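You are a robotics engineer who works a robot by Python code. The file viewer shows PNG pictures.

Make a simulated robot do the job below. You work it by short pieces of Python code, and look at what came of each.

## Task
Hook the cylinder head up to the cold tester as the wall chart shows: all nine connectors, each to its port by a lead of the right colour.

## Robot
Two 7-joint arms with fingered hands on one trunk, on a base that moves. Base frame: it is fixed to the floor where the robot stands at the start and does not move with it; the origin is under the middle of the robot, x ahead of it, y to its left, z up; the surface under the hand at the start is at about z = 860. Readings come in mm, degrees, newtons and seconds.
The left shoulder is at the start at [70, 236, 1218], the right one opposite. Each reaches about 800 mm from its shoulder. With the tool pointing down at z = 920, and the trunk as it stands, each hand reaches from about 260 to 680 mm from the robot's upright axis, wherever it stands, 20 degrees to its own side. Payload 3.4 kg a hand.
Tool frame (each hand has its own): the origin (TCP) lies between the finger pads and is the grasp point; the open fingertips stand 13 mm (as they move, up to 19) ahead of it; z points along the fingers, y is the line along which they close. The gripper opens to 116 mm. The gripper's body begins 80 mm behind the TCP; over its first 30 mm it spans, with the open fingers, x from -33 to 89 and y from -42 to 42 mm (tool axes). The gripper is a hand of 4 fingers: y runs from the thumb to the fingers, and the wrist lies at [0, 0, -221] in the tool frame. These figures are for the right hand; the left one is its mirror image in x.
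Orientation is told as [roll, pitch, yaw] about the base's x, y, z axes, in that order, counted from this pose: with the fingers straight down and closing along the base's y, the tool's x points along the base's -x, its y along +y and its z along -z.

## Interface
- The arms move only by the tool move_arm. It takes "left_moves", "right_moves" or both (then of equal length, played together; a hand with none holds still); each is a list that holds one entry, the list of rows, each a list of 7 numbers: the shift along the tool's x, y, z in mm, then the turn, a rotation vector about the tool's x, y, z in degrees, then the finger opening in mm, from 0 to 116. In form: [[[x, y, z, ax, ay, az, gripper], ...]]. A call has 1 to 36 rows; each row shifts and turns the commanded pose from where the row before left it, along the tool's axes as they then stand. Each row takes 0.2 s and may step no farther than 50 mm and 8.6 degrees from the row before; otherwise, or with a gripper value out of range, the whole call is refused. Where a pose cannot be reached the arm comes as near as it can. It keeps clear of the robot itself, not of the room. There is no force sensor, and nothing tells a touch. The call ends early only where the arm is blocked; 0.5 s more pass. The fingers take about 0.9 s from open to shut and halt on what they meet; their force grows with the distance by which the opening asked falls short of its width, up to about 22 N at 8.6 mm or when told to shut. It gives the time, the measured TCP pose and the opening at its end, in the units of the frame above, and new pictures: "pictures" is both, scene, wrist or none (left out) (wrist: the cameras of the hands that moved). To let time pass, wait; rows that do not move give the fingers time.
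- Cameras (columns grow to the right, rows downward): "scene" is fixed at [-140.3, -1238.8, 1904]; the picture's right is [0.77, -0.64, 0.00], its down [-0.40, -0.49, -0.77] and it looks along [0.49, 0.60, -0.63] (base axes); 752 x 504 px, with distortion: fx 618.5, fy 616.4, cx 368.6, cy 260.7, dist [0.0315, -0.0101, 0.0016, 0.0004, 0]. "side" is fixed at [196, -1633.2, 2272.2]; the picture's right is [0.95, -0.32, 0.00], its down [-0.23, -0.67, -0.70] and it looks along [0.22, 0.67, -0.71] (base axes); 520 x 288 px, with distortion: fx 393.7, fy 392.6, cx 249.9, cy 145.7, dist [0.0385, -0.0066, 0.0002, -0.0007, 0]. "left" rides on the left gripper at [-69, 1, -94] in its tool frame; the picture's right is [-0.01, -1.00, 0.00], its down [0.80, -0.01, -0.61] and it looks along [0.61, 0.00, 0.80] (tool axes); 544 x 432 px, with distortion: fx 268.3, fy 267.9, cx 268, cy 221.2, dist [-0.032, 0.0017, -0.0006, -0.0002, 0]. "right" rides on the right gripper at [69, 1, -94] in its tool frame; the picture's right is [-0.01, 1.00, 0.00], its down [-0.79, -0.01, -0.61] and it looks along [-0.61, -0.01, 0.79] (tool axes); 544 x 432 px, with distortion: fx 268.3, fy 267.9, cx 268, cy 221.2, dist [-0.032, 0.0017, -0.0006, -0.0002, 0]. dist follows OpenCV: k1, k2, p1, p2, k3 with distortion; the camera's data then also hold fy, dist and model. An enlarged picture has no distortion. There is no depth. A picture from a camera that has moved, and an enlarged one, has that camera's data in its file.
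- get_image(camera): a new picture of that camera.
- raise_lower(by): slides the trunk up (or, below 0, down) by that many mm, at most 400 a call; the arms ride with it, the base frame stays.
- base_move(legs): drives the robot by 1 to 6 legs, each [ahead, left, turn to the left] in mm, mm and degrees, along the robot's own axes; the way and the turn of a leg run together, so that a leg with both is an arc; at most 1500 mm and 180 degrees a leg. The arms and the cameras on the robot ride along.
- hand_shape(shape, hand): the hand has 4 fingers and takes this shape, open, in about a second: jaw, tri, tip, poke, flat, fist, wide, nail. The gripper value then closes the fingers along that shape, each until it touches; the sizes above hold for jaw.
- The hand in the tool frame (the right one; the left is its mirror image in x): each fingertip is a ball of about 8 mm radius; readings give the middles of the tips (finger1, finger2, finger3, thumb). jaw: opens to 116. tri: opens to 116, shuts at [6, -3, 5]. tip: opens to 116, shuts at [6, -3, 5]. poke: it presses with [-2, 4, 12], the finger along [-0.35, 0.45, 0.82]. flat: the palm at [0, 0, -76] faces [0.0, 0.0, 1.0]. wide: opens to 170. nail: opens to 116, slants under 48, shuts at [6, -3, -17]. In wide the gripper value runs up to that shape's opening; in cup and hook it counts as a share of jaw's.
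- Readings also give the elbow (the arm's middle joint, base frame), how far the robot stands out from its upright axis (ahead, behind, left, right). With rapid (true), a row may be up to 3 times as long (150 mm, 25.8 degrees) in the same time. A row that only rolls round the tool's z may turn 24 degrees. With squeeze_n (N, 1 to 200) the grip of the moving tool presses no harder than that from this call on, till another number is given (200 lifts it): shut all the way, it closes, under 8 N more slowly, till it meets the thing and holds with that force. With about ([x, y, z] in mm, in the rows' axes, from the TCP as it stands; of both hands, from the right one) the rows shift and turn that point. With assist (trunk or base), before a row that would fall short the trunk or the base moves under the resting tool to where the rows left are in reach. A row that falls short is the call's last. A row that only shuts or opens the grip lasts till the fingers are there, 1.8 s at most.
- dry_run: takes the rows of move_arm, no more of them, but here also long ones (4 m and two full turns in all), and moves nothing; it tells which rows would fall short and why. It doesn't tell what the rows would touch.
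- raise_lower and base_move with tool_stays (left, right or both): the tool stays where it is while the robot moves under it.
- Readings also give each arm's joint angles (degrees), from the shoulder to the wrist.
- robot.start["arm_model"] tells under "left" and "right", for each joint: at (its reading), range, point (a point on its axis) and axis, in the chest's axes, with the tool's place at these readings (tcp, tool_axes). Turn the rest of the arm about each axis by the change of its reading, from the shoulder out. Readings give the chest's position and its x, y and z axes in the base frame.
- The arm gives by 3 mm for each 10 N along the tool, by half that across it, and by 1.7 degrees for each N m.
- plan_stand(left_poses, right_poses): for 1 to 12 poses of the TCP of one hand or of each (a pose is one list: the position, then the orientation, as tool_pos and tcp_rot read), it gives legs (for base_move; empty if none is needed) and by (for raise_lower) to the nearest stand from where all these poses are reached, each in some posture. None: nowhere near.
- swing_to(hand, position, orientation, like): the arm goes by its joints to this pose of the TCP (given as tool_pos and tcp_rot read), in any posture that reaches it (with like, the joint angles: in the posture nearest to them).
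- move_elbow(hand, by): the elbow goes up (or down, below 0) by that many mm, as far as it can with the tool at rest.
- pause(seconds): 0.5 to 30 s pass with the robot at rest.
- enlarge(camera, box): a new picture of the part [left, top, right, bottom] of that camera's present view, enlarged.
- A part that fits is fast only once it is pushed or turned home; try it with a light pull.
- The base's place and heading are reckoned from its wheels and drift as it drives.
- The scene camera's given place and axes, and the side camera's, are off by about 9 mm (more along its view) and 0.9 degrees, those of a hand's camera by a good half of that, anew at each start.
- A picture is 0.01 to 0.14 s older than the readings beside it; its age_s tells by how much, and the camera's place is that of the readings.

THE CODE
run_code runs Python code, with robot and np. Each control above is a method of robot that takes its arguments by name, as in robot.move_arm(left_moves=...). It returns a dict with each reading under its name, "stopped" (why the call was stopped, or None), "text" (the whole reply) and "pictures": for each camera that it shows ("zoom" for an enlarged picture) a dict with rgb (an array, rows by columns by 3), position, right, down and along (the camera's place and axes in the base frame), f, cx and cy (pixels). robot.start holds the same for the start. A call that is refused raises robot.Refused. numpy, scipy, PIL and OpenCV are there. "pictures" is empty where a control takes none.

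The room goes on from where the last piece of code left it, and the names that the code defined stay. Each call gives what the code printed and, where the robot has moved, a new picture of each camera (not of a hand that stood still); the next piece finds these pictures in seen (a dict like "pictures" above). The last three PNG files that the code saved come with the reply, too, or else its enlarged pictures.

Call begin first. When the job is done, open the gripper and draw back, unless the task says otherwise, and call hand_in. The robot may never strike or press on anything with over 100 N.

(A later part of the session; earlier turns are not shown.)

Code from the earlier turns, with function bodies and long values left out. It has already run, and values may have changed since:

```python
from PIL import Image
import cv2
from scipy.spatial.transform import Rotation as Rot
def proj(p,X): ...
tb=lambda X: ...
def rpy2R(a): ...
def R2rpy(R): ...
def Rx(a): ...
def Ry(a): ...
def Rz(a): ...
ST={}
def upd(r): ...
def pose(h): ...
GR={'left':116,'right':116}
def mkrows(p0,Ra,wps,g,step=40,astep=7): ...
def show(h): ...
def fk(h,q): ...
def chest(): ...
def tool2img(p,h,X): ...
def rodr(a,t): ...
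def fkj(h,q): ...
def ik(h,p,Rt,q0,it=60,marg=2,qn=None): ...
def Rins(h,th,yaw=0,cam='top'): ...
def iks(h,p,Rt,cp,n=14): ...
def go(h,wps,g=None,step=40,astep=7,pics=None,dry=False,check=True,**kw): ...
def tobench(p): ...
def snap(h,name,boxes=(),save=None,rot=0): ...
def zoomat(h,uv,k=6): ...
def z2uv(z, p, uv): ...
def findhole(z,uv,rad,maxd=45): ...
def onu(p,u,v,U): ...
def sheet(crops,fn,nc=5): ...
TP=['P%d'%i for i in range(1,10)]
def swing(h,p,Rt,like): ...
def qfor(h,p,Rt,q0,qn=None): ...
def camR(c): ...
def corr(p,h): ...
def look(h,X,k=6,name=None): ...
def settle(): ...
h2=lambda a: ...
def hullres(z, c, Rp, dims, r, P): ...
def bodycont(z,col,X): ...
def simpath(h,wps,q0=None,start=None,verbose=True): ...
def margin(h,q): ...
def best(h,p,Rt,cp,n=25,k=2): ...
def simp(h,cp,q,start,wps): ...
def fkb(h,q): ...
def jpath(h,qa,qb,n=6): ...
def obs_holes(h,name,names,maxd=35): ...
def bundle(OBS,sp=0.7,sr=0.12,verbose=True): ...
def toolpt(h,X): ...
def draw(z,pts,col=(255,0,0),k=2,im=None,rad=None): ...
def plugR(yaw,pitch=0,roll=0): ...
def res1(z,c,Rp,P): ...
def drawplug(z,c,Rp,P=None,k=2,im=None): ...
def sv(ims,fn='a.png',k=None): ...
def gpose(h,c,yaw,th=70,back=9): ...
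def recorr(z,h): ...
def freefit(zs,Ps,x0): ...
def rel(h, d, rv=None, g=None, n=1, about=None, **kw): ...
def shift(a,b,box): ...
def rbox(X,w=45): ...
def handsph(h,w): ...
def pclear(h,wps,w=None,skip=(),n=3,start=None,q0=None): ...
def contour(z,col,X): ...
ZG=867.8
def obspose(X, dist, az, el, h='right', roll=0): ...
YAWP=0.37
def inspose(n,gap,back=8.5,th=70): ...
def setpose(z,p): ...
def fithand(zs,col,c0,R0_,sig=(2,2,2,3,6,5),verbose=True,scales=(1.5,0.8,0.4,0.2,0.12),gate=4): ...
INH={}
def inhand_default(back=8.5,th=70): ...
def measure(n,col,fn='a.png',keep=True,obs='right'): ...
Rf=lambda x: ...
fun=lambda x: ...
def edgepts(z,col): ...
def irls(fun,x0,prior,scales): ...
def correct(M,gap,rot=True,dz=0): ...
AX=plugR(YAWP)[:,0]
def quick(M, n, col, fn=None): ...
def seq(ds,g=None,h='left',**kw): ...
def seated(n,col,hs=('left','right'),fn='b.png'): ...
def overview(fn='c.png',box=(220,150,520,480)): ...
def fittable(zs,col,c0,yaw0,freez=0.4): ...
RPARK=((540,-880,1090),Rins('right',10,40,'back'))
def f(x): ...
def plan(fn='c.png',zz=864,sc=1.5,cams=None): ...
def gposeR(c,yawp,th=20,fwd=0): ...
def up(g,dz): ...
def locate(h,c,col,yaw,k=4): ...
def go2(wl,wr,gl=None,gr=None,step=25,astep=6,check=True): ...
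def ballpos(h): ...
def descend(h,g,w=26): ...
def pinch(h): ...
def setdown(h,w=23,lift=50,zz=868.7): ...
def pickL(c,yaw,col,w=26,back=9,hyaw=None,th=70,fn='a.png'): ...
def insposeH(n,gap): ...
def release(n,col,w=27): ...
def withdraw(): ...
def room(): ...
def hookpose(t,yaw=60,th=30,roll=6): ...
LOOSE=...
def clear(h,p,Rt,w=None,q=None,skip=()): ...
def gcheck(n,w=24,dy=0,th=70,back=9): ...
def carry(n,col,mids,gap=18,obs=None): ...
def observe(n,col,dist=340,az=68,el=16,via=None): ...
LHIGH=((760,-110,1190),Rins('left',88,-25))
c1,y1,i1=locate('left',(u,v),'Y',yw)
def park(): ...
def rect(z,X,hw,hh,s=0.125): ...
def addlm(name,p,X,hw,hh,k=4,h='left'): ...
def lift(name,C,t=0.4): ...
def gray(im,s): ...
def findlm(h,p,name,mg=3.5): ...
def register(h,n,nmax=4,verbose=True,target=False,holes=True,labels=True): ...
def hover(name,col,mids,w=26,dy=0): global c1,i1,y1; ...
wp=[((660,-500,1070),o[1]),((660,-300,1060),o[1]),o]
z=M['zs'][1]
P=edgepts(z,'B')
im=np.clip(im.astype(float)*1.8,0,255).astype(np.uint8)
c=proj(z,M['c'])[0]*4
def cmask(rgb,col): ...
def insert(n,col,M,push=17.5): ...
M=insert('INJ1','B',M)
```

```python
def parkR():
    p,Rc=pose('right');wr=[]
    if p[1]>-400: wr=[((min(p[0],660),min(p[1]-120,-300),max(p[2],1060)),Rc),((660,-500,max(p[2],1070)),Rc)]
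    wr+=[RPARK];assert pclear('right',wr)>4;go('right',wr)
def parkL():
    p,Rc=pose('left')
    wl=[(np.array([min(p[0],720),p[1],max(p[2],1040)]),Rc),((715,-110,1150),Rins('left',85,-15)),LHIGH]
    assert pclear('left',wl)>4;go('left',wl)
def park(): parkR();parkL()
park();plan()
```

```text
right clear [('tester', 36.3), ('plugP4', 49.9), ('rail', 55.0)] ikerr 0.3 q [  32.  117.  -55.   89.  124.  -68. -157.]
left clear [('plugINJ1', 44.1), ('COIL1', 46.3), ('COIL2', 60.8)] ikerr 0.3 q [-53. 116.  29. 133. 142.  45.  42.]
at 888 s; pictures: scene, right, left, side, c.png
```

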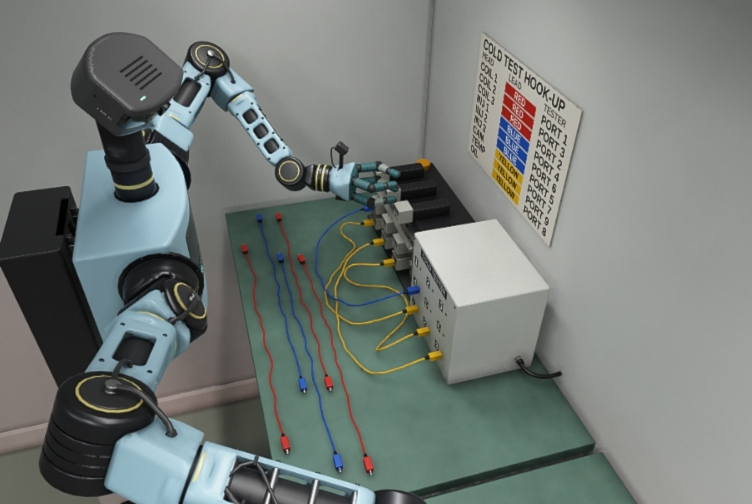

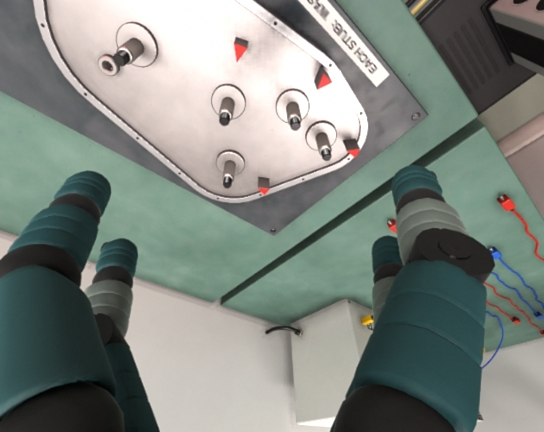

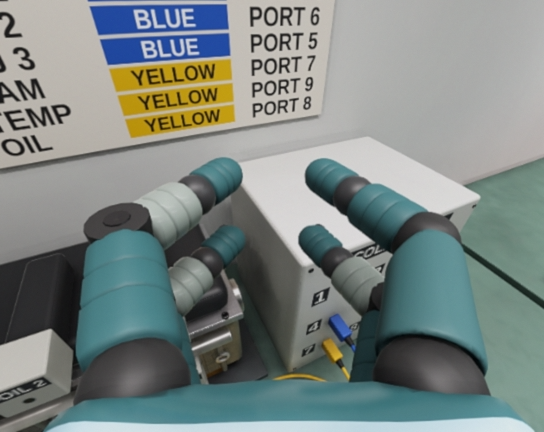

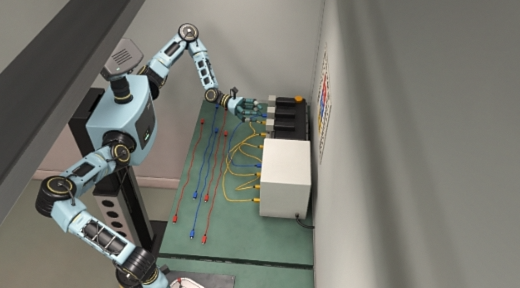

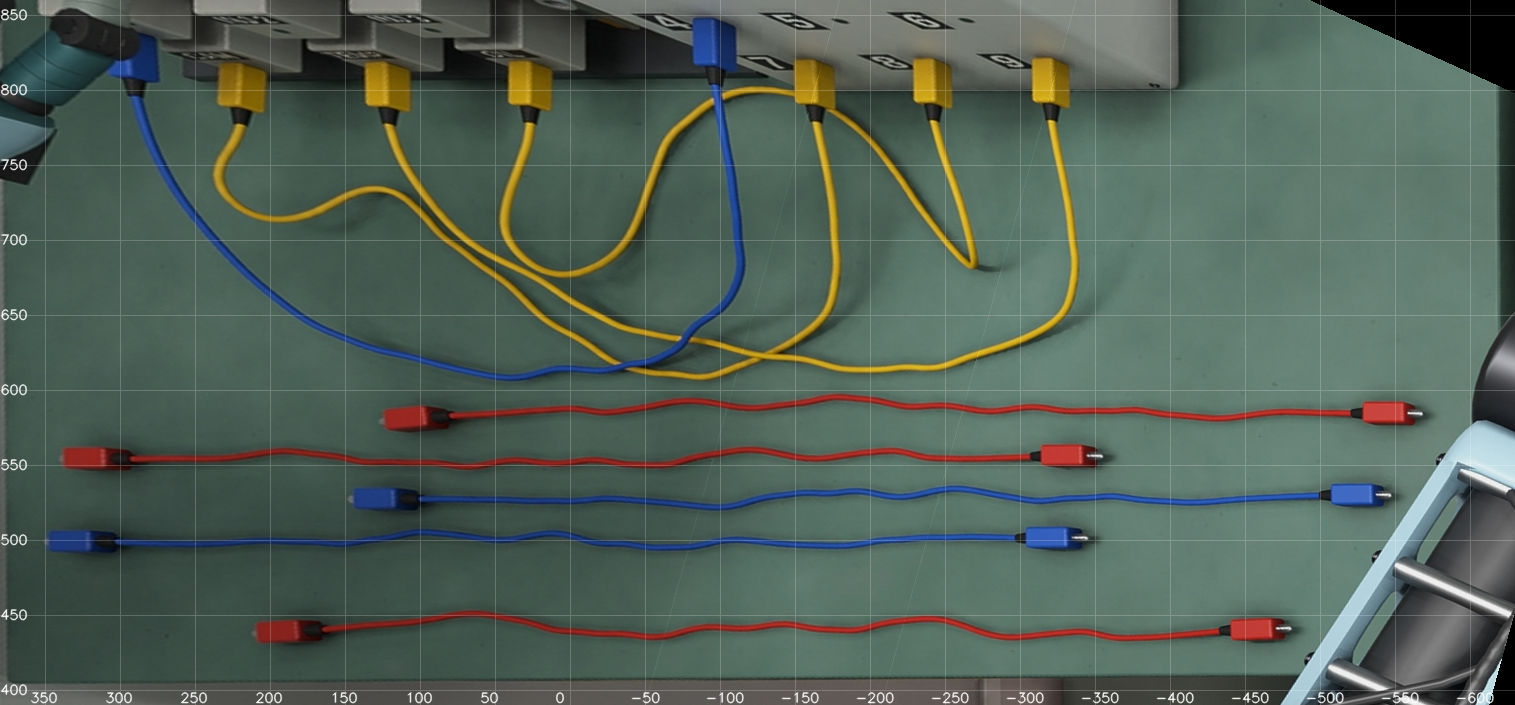

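```python
show('left')
r=upd(robot.move_elbow(hand='left',by=-150));show('left')
u,v,yw=LOOSE['B2R'];gcheck('B2R',26)
mids=[((710,-120,1120),Rins('left',85,-20)),((650,-250,1060),Rins('left',75,-45)),((570,-430,990),Rins('left',70,-75))]
wp=mids+[up(gpose('left',(u,v,ZG),yw),42),gpose('left',(u,v,ZG),yw)]
pclear('left',wp,w=26,skip=['table','B2R']);go('left',wp,dry=True)
```

```text
left pos [ 761.78 -107.84 1190.  ] rpy [  5.1  -87.8  -30.06] w 26.8 q [-48.2, 119.1, 23.0, 132.5, 139.9, 46.5, 47.1] elbow [ 414.31  190.63 1374.8 ]
left pos [ 761.74 -107.75 1190.  ] rpy [  5.9  -87.7  -30.86] w 26.8 q [-66.2, 108.3, 43.6, 132.4, 143.2, 39.3, 33.4] elbow [ 396.89  216.83 1321.5 ]
B2R [('R2R', 20.0), ('R1R', 29.6), ('R3R', 34.1)]
left clear [('R2R', 20.0), ('R1R', 29.6), ('R3R', 34.1)] ikerr 269.3 q [-66. 145.  39. 135. 114.   9.  58.]
left hand would fall short: row 7, 8, 9, 10, 11, 12, 13, 14, 15, 16, 17, 18 (row 7: joint 1, 2 at its end (1 is at the shoulder); short by 37.0 mm and 6.0 degrees; another posture of the arm reaches the last pose; with assist the robot looks for a place from which the rows are in reach)
at 889 s; pictures: scene, side
```

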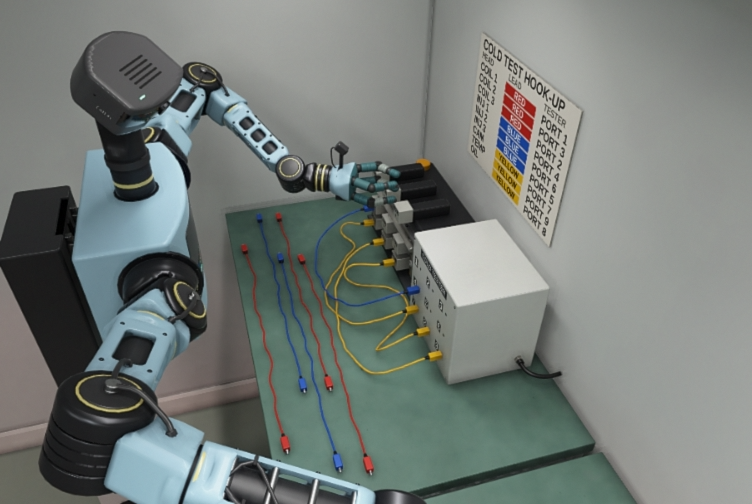

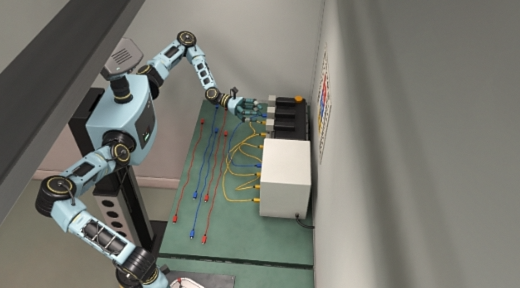

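```python
q0=np.array(ST['left_joint angles'],float)
tgt=((740,-150,1230),Rins('left',88,-30))
q1=qfor('left',*tgt,[35,73,-53,132,158,29,2],qn=np.array([40,65,-60,128,155,29,2.]))
for s in np.linspace(0,1,9):
    q=q0+(q1-q0)*s;p_,R_,P_=fkb('left',q);cl=sorted(clear('left',p_,R_,27,q).items(),key=lambda a:a[1])[:2]
    print(round(s,2),np.round(p_),'elbow',np.round(P_[3]),[(a,round(b)) for a,b in cl])
```

```text
ik [ 85.  75. -99. 137. 161.  34.  11.] 0.0 elbow [ 388.  216. 1284.]
0.0 [ 758. -106. 1191.] elbow [ 392.  213. 1319.] [('tester', 85), ('COIL3', 91)]
0.12 [ 763.  -55. 1200.] elbow [ 364.  222. 1331.] [('wallL', 88), ('COIL3', 93)]
0.25 [ 762.  -16. 1206.] elbow [ 337.  228. 1327.] [('wallL', 82), ('COIL3', 101)]
0.38 [ 759.    5. 1210.] elbow [ 320.  232. 1313.] [('wallL', 78), ('COIL2', 105)]
0.5 [ 758.    2. 1211.] elbow [ 314.  233. 1294.] [('wallL', 77), ('COIL2', 106)]
0.62 [ 758.  -22. 1213.] elbow [ 322.  232. 1276.] [('wallL', 78), ('COIL3', 106)]
0.75 [ 756.  -62. 1219.] elbow [ 341.  228. 1266.] [('wallL', 82), ('COIL3', 111)]
0.88 [ 750. -108. 1226.] elbow [ 365.  222. 1268.] [('wallL', 88), ('tester', 117)]
1.0 [ 740. -150. 1230.] elbow [ 388.  216. 1284.] [('wallL', 94), ('tester', 114)]
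at 889 s; pictures: none, as the robot has not moved
```

```python
tgt=((720,-190,1190),Rins('left',85,-35))
q1=qfor('left',*tgt,[35,73,-53,132,158,29,2],qn=np.array([40,55,-60,128,150,29,2.]))
mn=1e9
for s in np.linspace(0,1,13):
    q=q0+(q1-q0)*s;p_,R_,P_=fkb('left',q);mn=min(mn,min(clear('left',p_,R_,27,q).values()))
print(mn);assert mn>55
swing('left',*tgt,q1)
mids=[((650,-280,1070),Rins('left',75,-50)),((570,-430,990),Rins('left',70,-75))]
wp=mids+[up(gpose('left',(u,v,ZG),yw),42),gpose('left',(u,v,ZG),yw)]
pclear('left',wp,w=26,skip=['table','B2R']);go('left',wp,dry=True)
```

```text
ik [ 66.  69. -85. 137. 162.  33.   3.] 0.0 elbow [ 402.  206. 1248.]
76.89424793353584
left pos [ 718.75 -190.35 1189.5 ] rpy [ -2.8  -84.9  -32.26] w 26.8 q [65.0, 70.5, -82.7, 138.4, 164.4, 32.7, 1.0] elbow [ 401.88  206.24 1238.3 ]
left clear [('R2R', 20.0), ('R1R', 29.6), ('R3R', 34.1)] ikerr 0.3 q [  46.    6. -102.   77.  155.   -6.  -20.]
every row is in reach
at 893 s; pictures: scene, left, side
```

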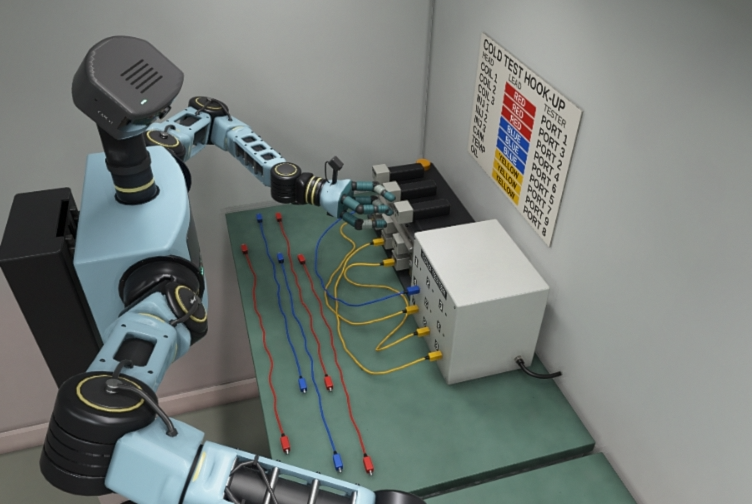

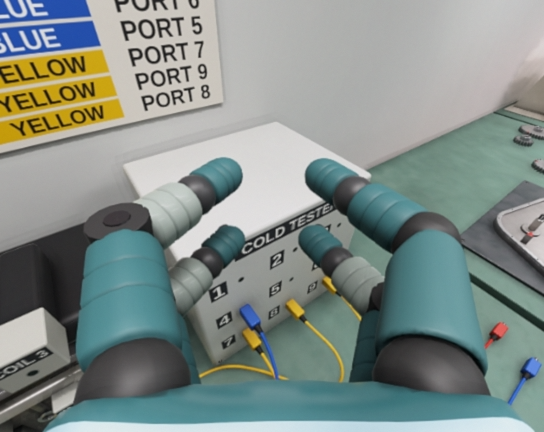

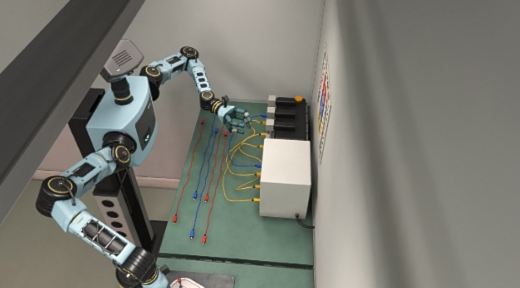

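```python
hover('B2R','B',mids)
```

```text
B2R [('R2R', 20.0), ('R1R', 29.6), ('R3R', 34.1)]
left clear [('B2R', 31.6), ('R2R', 40.2), ('table', 43.0)] ikerr 0.3 q [  54.    7. -107.   86.  159.    0.  -15.]
plug on table [ 531.98 -525.42  865.8   -89.33] inliers [0.97]
left pos [ 533.31 -518.36  927.  ] rpy [  0.9  -69.9  -90.96] w 26.0 q [52.7, 8.0, -105.6, 85.3, 135.3, -0.5, 6.5] elbow [ 505.46  -31.03 1123.4 ]
at 896 s; pictures: scene, left, side, a.png
```

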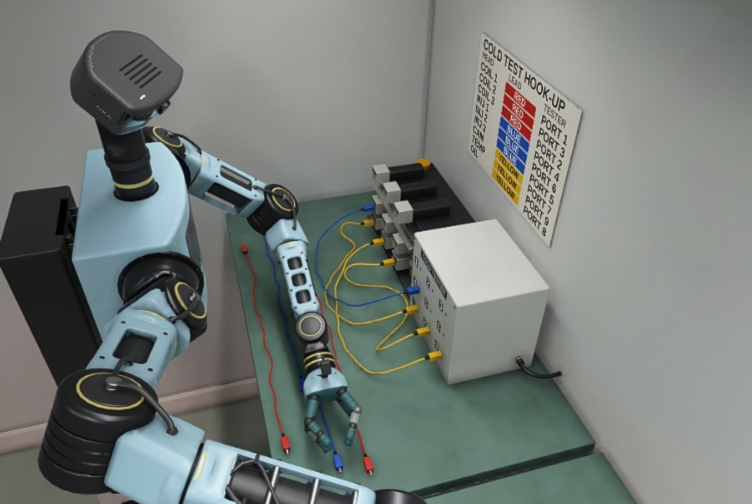

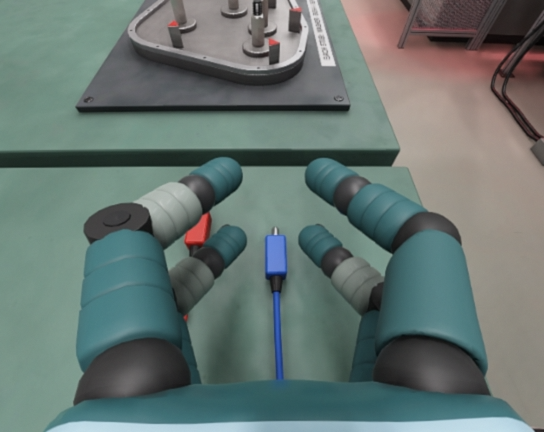

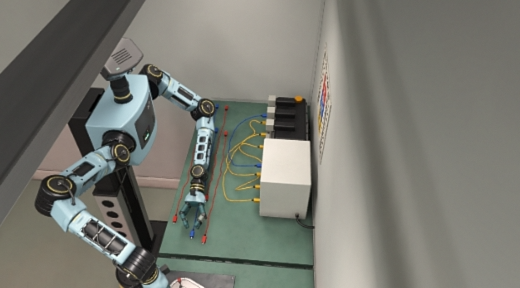

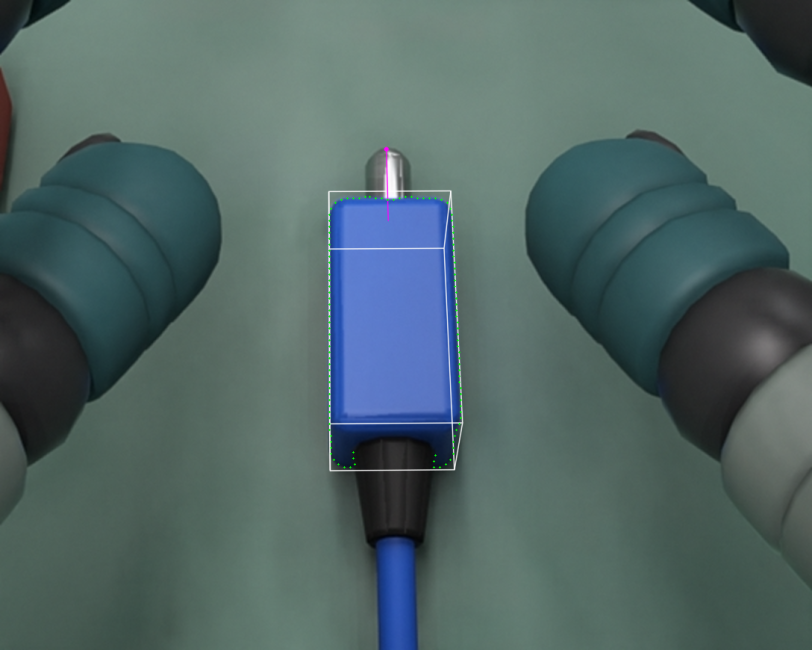

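```python
del LOOSE['B2R']
pickL(c1,y1,'B',w=26,back=10.3)
bx=(INH['R'].T@(np.array([19,0,4.])-INH['c']))[0];print(bx);assert -11<bx<-7
carry('P5','B',[gpose('left',(535,-495,960),-89),gpose('left',(560,-455,1060),-82),gpose('left',(655,-410,1075),-62),gpose('left',(718,-335,1035),-30)])
overview()
```

```text
plug on table [ 529.61 -528.08  865.81  -89.83] inliers [0.9]
ball [ 531.12 -517.18  868.08]
tips [[-18.3, 4.3, 0.7], [18.6, 11.6, 4.4], [18.9, -12.2, 3.6], [-17.1, -5.9, 0.9]]
  plug [ 531.22 -527.75  891.12] rpy [ -0.33   0.18 -89.56] inl [0.47]
ball in plug [-10.48  -0.85   2.23]
-10.481706784795325
left clear [('tester', 30.7), ('plugP4', 40.0), ('R2R', 44.2)] ikerr 11.6 q [ 20.   9. -62.  99. 138.  69. -19.]
left pos [ 748.4  -286.33  993.8 ] rpy [ -0.2  -70.2    1.04] w 10.7 q [-0.7, -6.4, -41.2, 99.8, -56.4, -52.1, 143.6] elbow [ 312.65  -90.16 1029.  ]
at 922 s; pictures: scene, left, side, a.png, c.png
```

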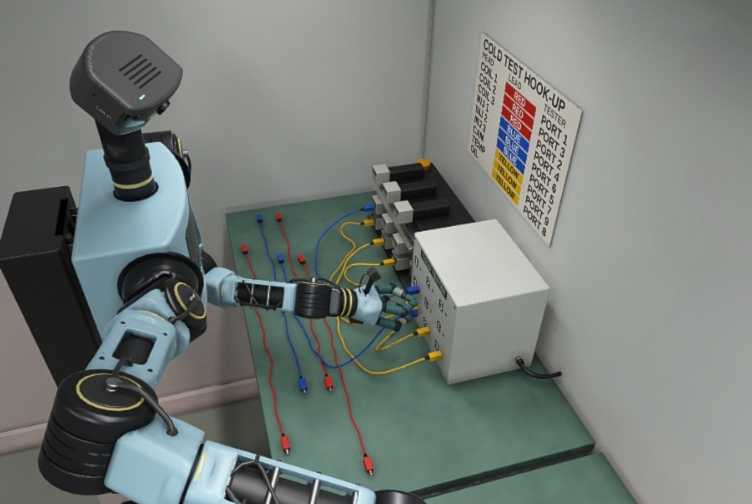

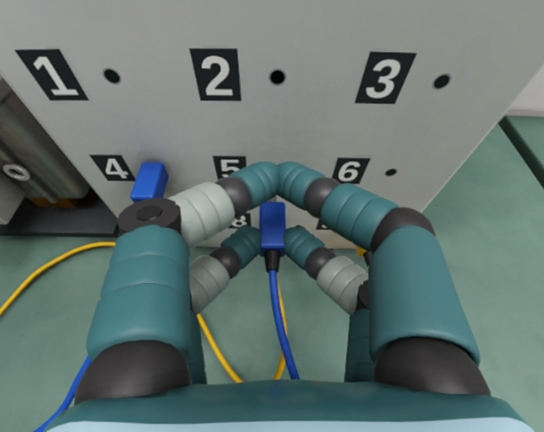

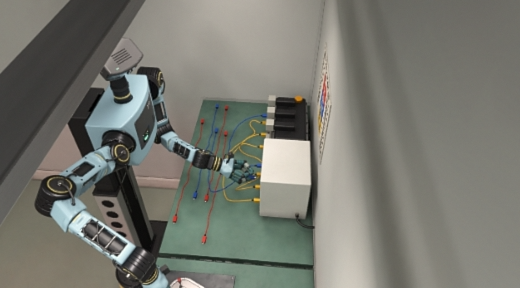

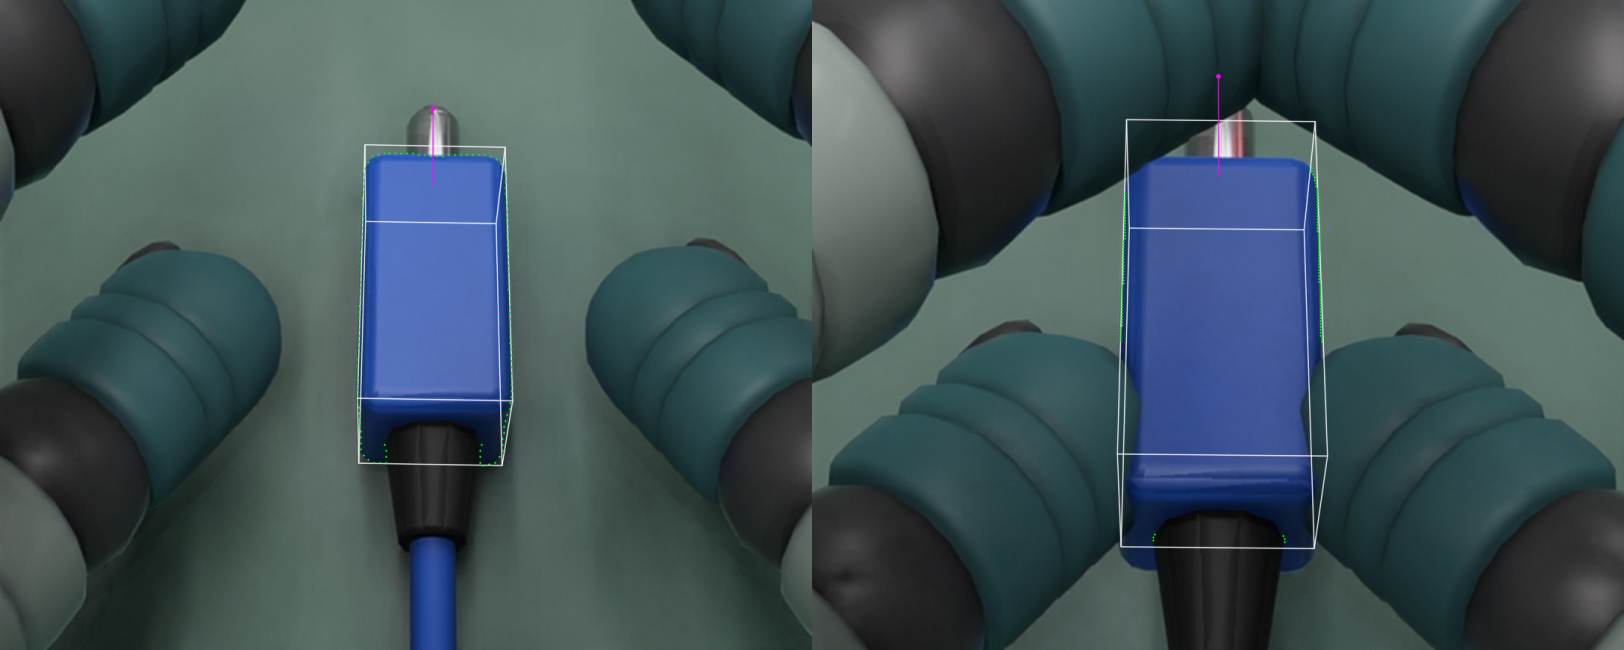

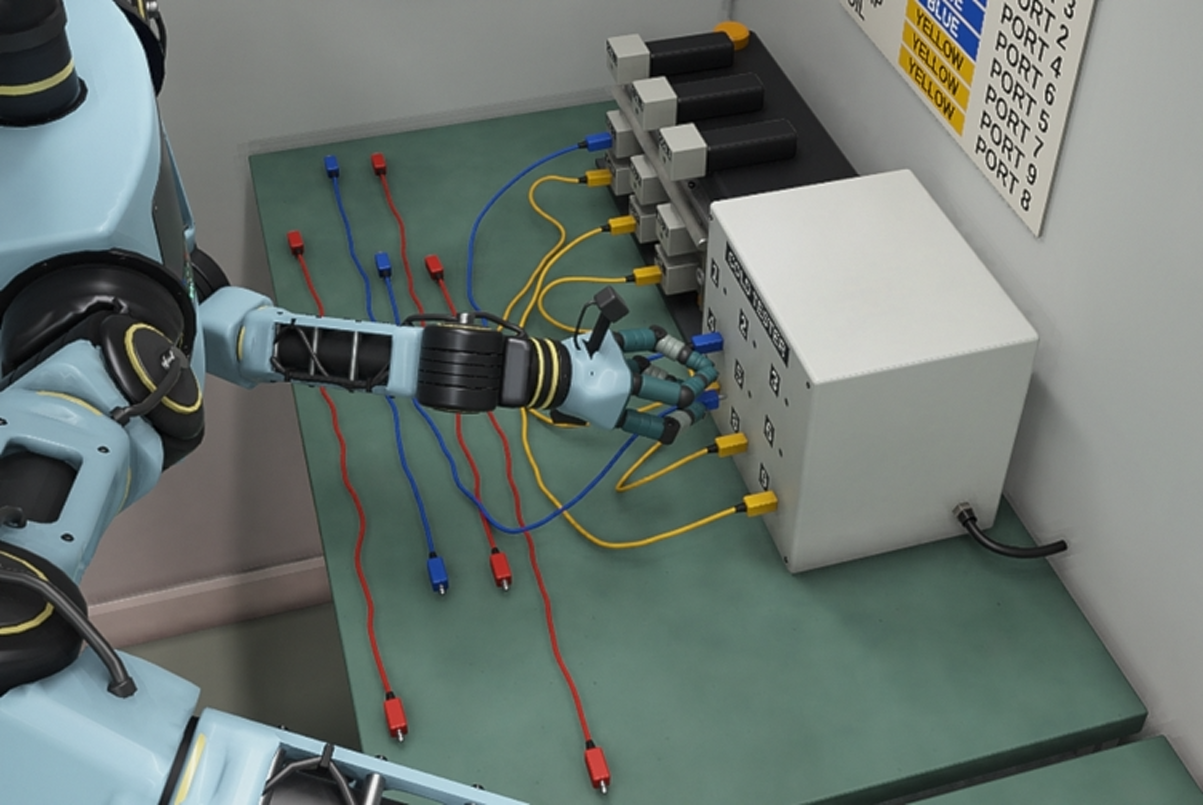

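```python
_fithand=fithand
def fithand(zs,col,c0,R0_,sig=(2,2,2,3,6,5),verbose=True,scales=(1.5,0.8,0.4,0.2,0.12),gate=4):
    best=None;Pall=[edgepts(z,col) for z in zs]
    for dx in(0,-2.2,2.2):
        c,Rp,ims=_fithand(zs,col,c0+R0_[:,0]*dx,R0_,sig,False,scales,gate)
        rs=[np.abs(res1(z,c,Rp,P)) for z,P in zip(zs,Pall)];sc=sum((r<0.3).sum() for r in rs)
        if best is None or sc>best[0]*1.05: best=(sc,c,Rp,ims,[round(float((r<0.3).sum()/max(1,(r<gate).sum())),2) for r in rs])
    sc,c,Rp,ims,inl=best
    if verbose: print('  plug',c,'rpy',Rot.from_matrix(Rp).as_euler('xyz',degrees=True),'inl',inl)
    return c,Rp,ims
go('left',[insposeH('P5',-18)],dry=True)
M=observe('P5','B',320,72,15)
```

```text
every row is in reach
right clear [('tester', 60.2), ('table', 140.9), ('plugP9', 142.7)] ikerr 0.3 q [  39.   58.  -44.  101.   91.  -66. -135.]
  left P2:0.87 P6:0.90 P3:0.88 P1:0.88 d [ 0.43 -0.41  0.07  0.01  0.08 -0.01] res 0.4
  right P2:0.97 P6:0.95 P3:0.95 P1:1.01 d [ 0.2  -0.02  0.17  0.14  0.08 -0.03] res 0.3
  plug [ 755.12 -284.81  974.84] rpy [ 1.12 -2.17  0.48] inl [0.78, 0.66]
P5 tip-hole [-20.78   0.7    3.23] yaw 0.11 nose up 2.17 ball in plug [-9.09 -2.95  1.84]
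at 935 s; pictures: scene, right, side, b.png
```

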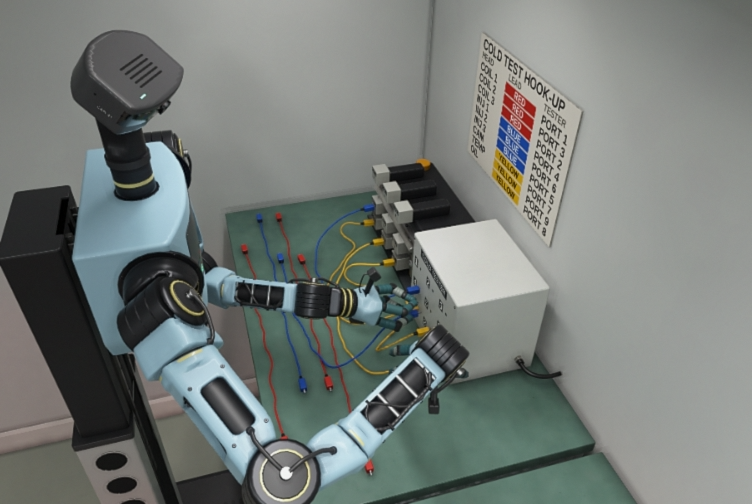

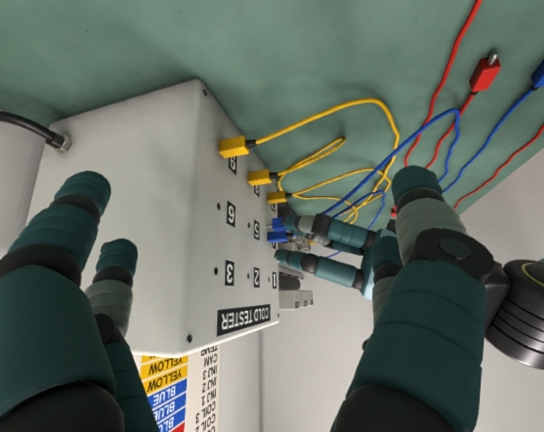

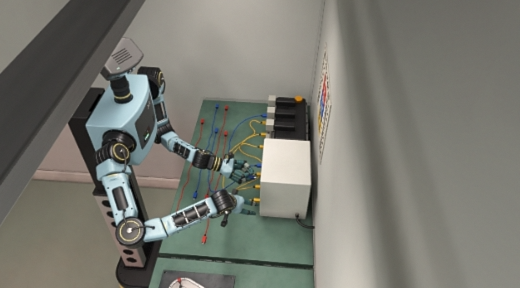

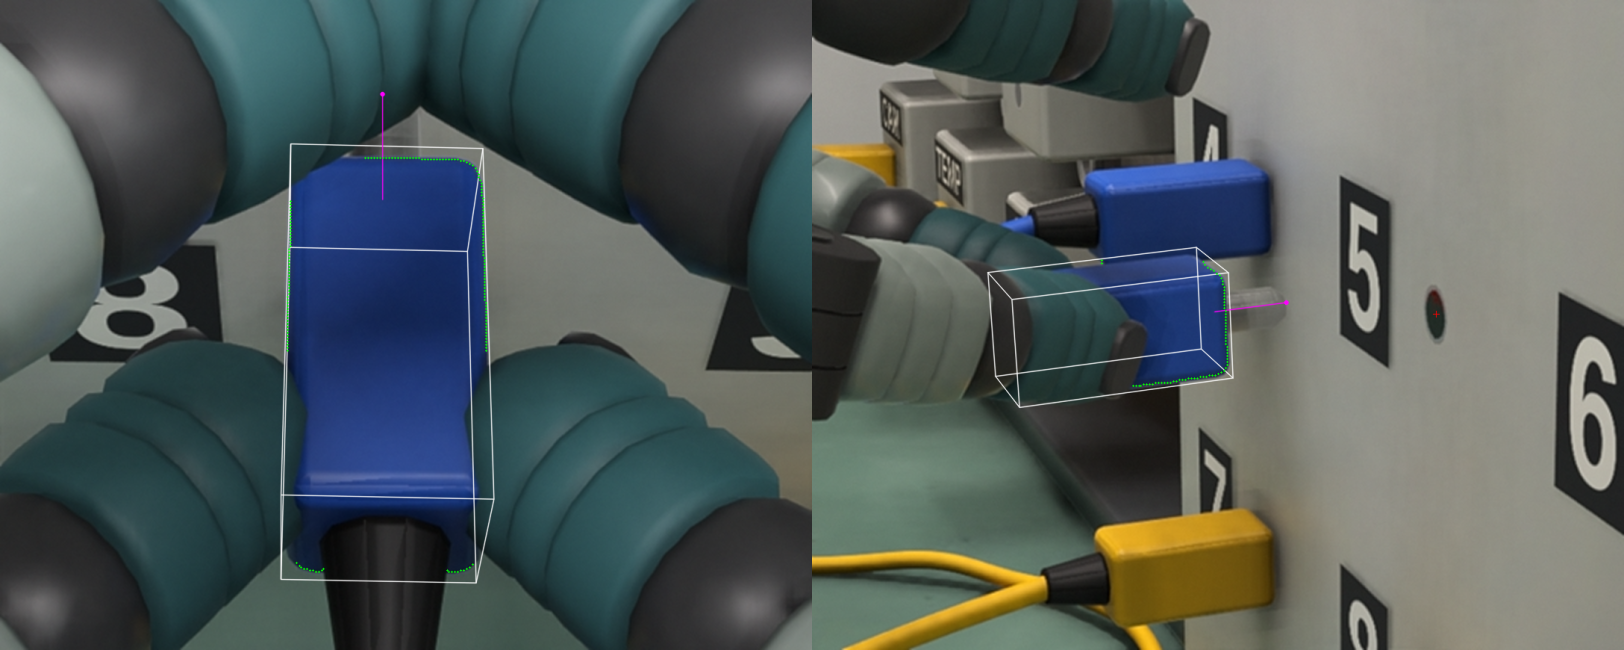

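```python
M=observe('P5','B',320,72,23)
M=insert('P5','B',M); release('P5','B'); withdraw()
```

```text
right clear [('tester', 50.7), ('plugP9', 150.2), ('table', 156.3)] ikerr 0.0 q [  48.   54.  -46.  102.   85.  -77. -126.]
  left P2:0.88 P6:0.90 P3:0.88 P1:0.88 d [ 0.47 -0.64  0.13 -0.03  0.05 -0.03] res 0.7
  right P2:0.97 P6:0.94 P3:0.91 P1:0.99 d [-0.56  0.3  -0.48  0.07 -0.04 -0.03] res 0.4
  plug [ 755.2  -284.85  974.73] rpy [ 1.1  -2.17  0.56] inl [0.78, 0.89]
P5 tip-hole [-20.7    0.7    3.12] yaw 0.19 nose up 2.17 ball in plug [-8.76 -2.62  1.73]
  left P2:0.85 P6:0.89 P3:0.86 P1:0.86 d [ 0.67  0.3  -1.3   0.01  0.06 -0.03] res 0.8
  right P2:0.94 P6:0.94 P3:0.91 P1:0.99 d [-0.59  0.25 -0.47  0.07 -0.04 -0.02] res 0.3
  plug [ 773.27 -285.49  972.07] rpy [ 0.25 -0.2  -0.59] inl [0.78, 0.8]
P5 tip-hole [-2.62 -0.54 -0.36] yaw -0.96 nose up 0.2 ball in plug [-8.19 -0.3   1.44]
  left P2:0.88 P6:0.91 P3:0.88 P1:0.89 d [ 1.25  0.55 -0.11 -0.01  0.01 -0.05] res 0.6
  right P2:0.94 P6:0.95 P3:0.92 P1:0.97 d [-0.03  0.18  0.42  0.09  0.03 -0.07] res 0.6
  plug [ 778.44 -284.61  972.98] rpy [ 0.1   0.61 -0.76] inl [0.8, 0.82]
P5 tip-hole [2.55 0.24 0.21] yaw -1.13 nose up -0.61 ball in plug [-8.29 -1.15  1.22]
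  left P2:0.87 P3:0.86 P1:0.87 LP2:0.99 LP3:1.00 d [ 0.93 -0.37 -0.7   0.02  0.04 -0.08] res 1.7
  right P2:0.95 P6:0.96 P3:0.93 P1:0.97 d [ 0.    0.31  0.33  0.11  0.03 -0.08] res 0.4
  plug [ 786.   -285.14  972.74] rpy [-0.49  0.29  0.01] inl [0.81, 0.81]
P5 tip-hole [10.11 -0.03  0.1 ] yaw -0.36 nose up -0.29 ball in plug [-7.22 -0.68  1.28]
tips [[-18.3, 4.3, 0.7], [18.8, 11.0, 3.5], [19.6, -11.7, 3.1], [-17.1, -5.9, 0.9]]
  left P2:0.87 P3:0.87 P1:0.87 LP2:0.99 LP3:1.00 d [ 0.24 -0.6  -0.56  0.02 -0.04  0.07] res 1.9
  right P2:0.93 P6:0.94 P3:0.92 P1:0.99 d [-0.3  -0.3  -0.09  0.1   0.03 -0.08] res 0.4
  plug [ 785.9  -285.08  972.58] rpy [-0.52  0.1  -0.22] inl [0.8, 0.85]
P5 tip-hole [10.02 -0.06  0.02] yaw -0.59 nose up -0.1 ball in plug [-7.41 -0.7   0.65]
P5 seated depth [10.02 -0.05  0.23] rpy [-0.71 -0.23 -0.41]
at 997 s; pictures: scene, right, left, side, a.png, b.png
```

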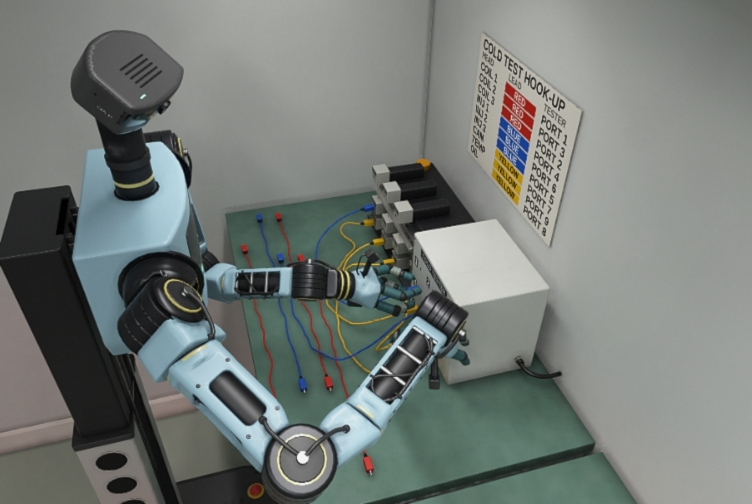

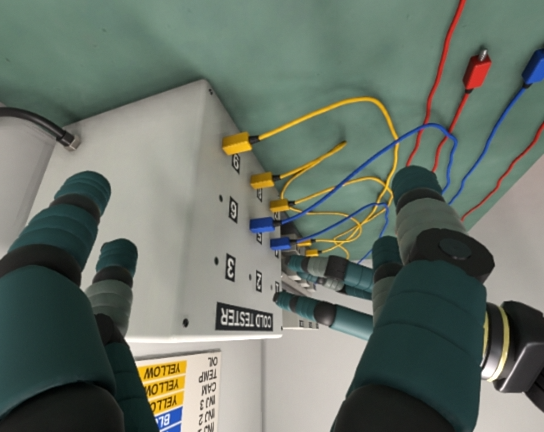

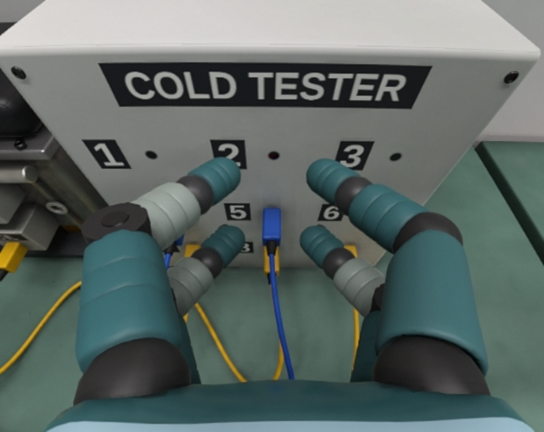

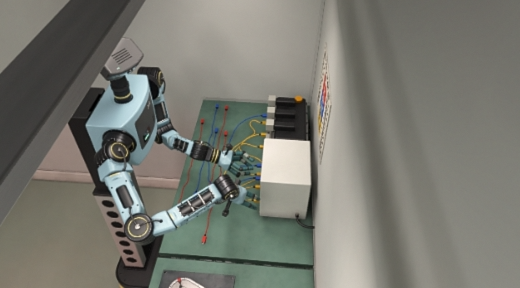

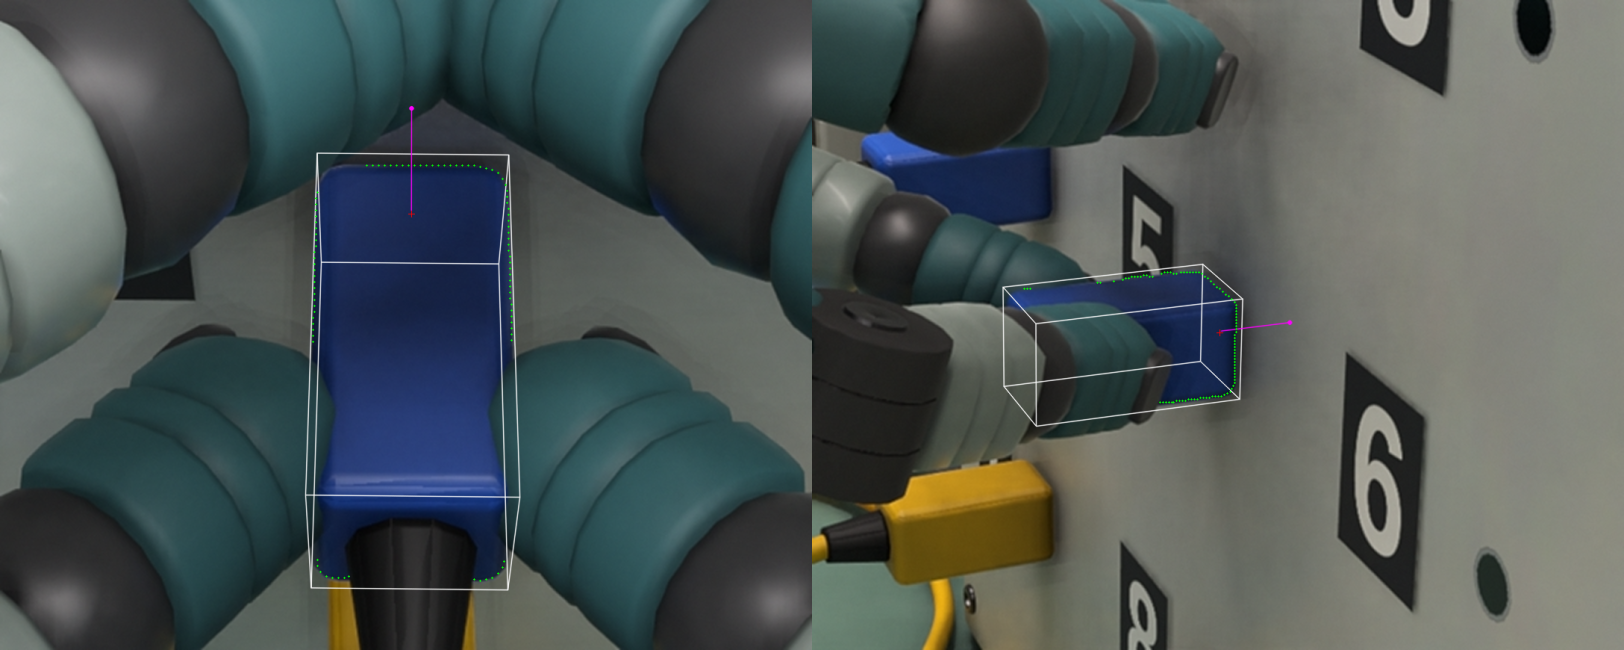

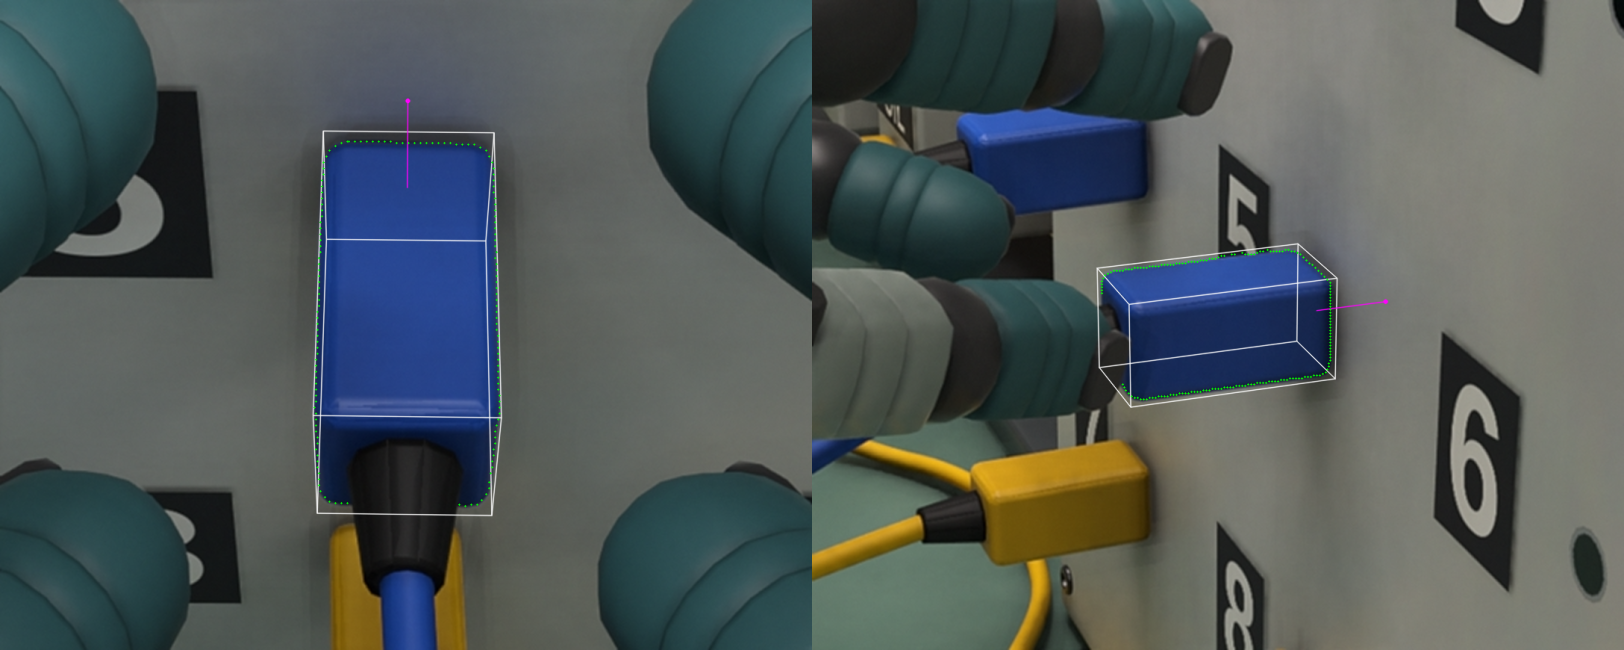

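```python
parkR()
p,Rc=pose('left')
wp=[((725,-285,1100),Rc),((700,-300,1200),Rins('left',80,-35))]
assert pclear('left',wp)>10
go('left',wp);show('left')
def simswing(h,tgt,q1):
    q0=np.array(ST[h+'_joint angles'],float);mn={};ps=[]
    for s in np.linspace(0,1,25):
        q=q0+(q1-q0)*s;p_,R_,P_=fkb(h,q);ps.append(p_)
        for a,b in clear(h,p_,R_,GR[h],q).items(): mn[a]=min(mn.get(a,1e9),b)
    s=sorted(mn.items(),key=lambda a:a[1])[:3];print([(a,round(b)) for a,b in s],np.round(np.min(ps,0)),np.round(np.max(ps,0)));return s[0][1]
tgt=((700,-230,1190),Rins('left',85,-40))
q1=qfor('left',*tgt,[60,60,-85,135,160,29,2],qn=np.array([50,55,-70,128,150,29,2.]))
simswing('left',tgt,q1)
```

```text
right clear [('tester', 65.3), ('plugP9', 163.9), ('R2R', 167.5)] ikerr 0.3 q [  35.  116.  -57.   90.  122.  -68. -156.]
left clear [('tester', 39.4), ('plugP5', 54.0), ('plugP4', 68.9)] ikerr 0.2 q [ 12.  11. -35. 136.   5. -59. 103.]
left pos [ 700.54 -297.99 1200.7 ] rpy [  0.3  -79.9  -35.16] w 27.5 q [12.9, 13.3, -36.0, 136.3, 4.8, -58.6, 105.3] elbow [ 374.02    5.54 1039.9 ]
ik [ 69.  65. -89. 138. 162.  34.   2.] 0.0 elbow [ 422.  194. 1247.]
[('tester', 101), ('wallL', 116), ('table', 122)] [ 516. -402. 1190.] [ 700. -230. 1266.]
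at 1002 s; pictures: scene, right, left, side
```

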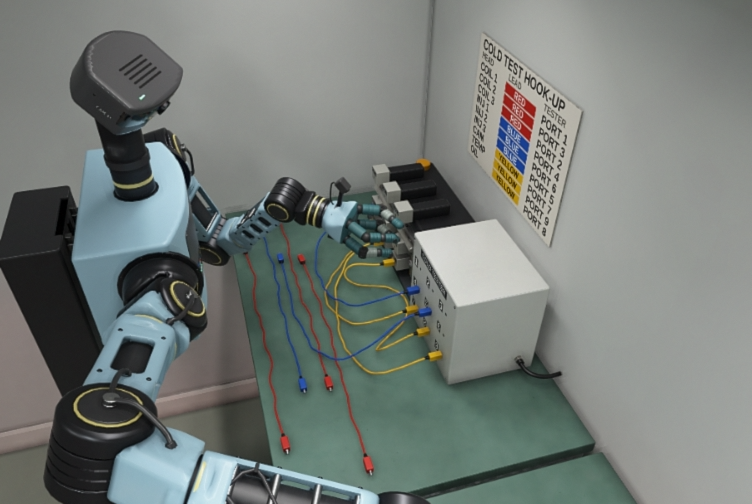

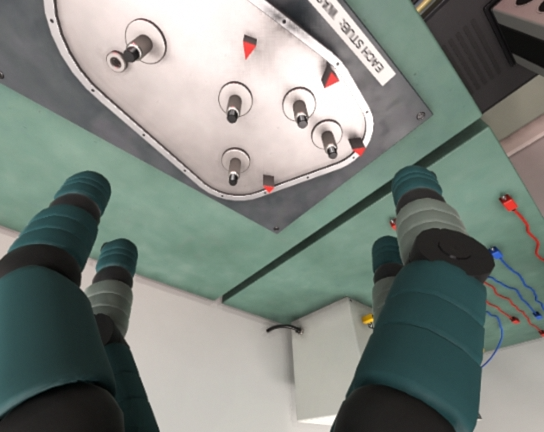

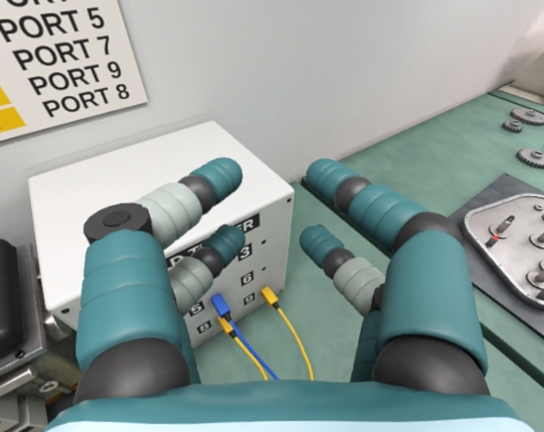

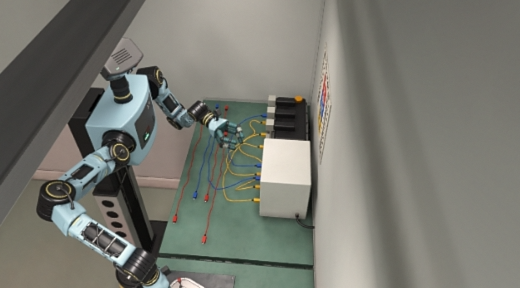

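```python
swing('left',*tgt,q1)
go('left',[LHIGH]);show('left');plan()
```

```text
left pos [ 700.21 -230.4  1189.9 ] rpy [  0.8  -84.9  -40.76] w 27.4 q [67.9, 65.2, -88.1, 138.8, 161.8, 34.1, 1.3] elbow [ 422.04  194.68 1245.5 ]
left pos [ 761.09 -110.   1189.2 ] rpy [  1.7  -88.1  -26.86] w 27.4 q [61.5, 76.7, -81.6, 132.5, 149.9, 32.5, 15.4] elbow [ 372.4   218.62 1259.  ]
at 1007 s; pictures: scene, left, side, c.png
```

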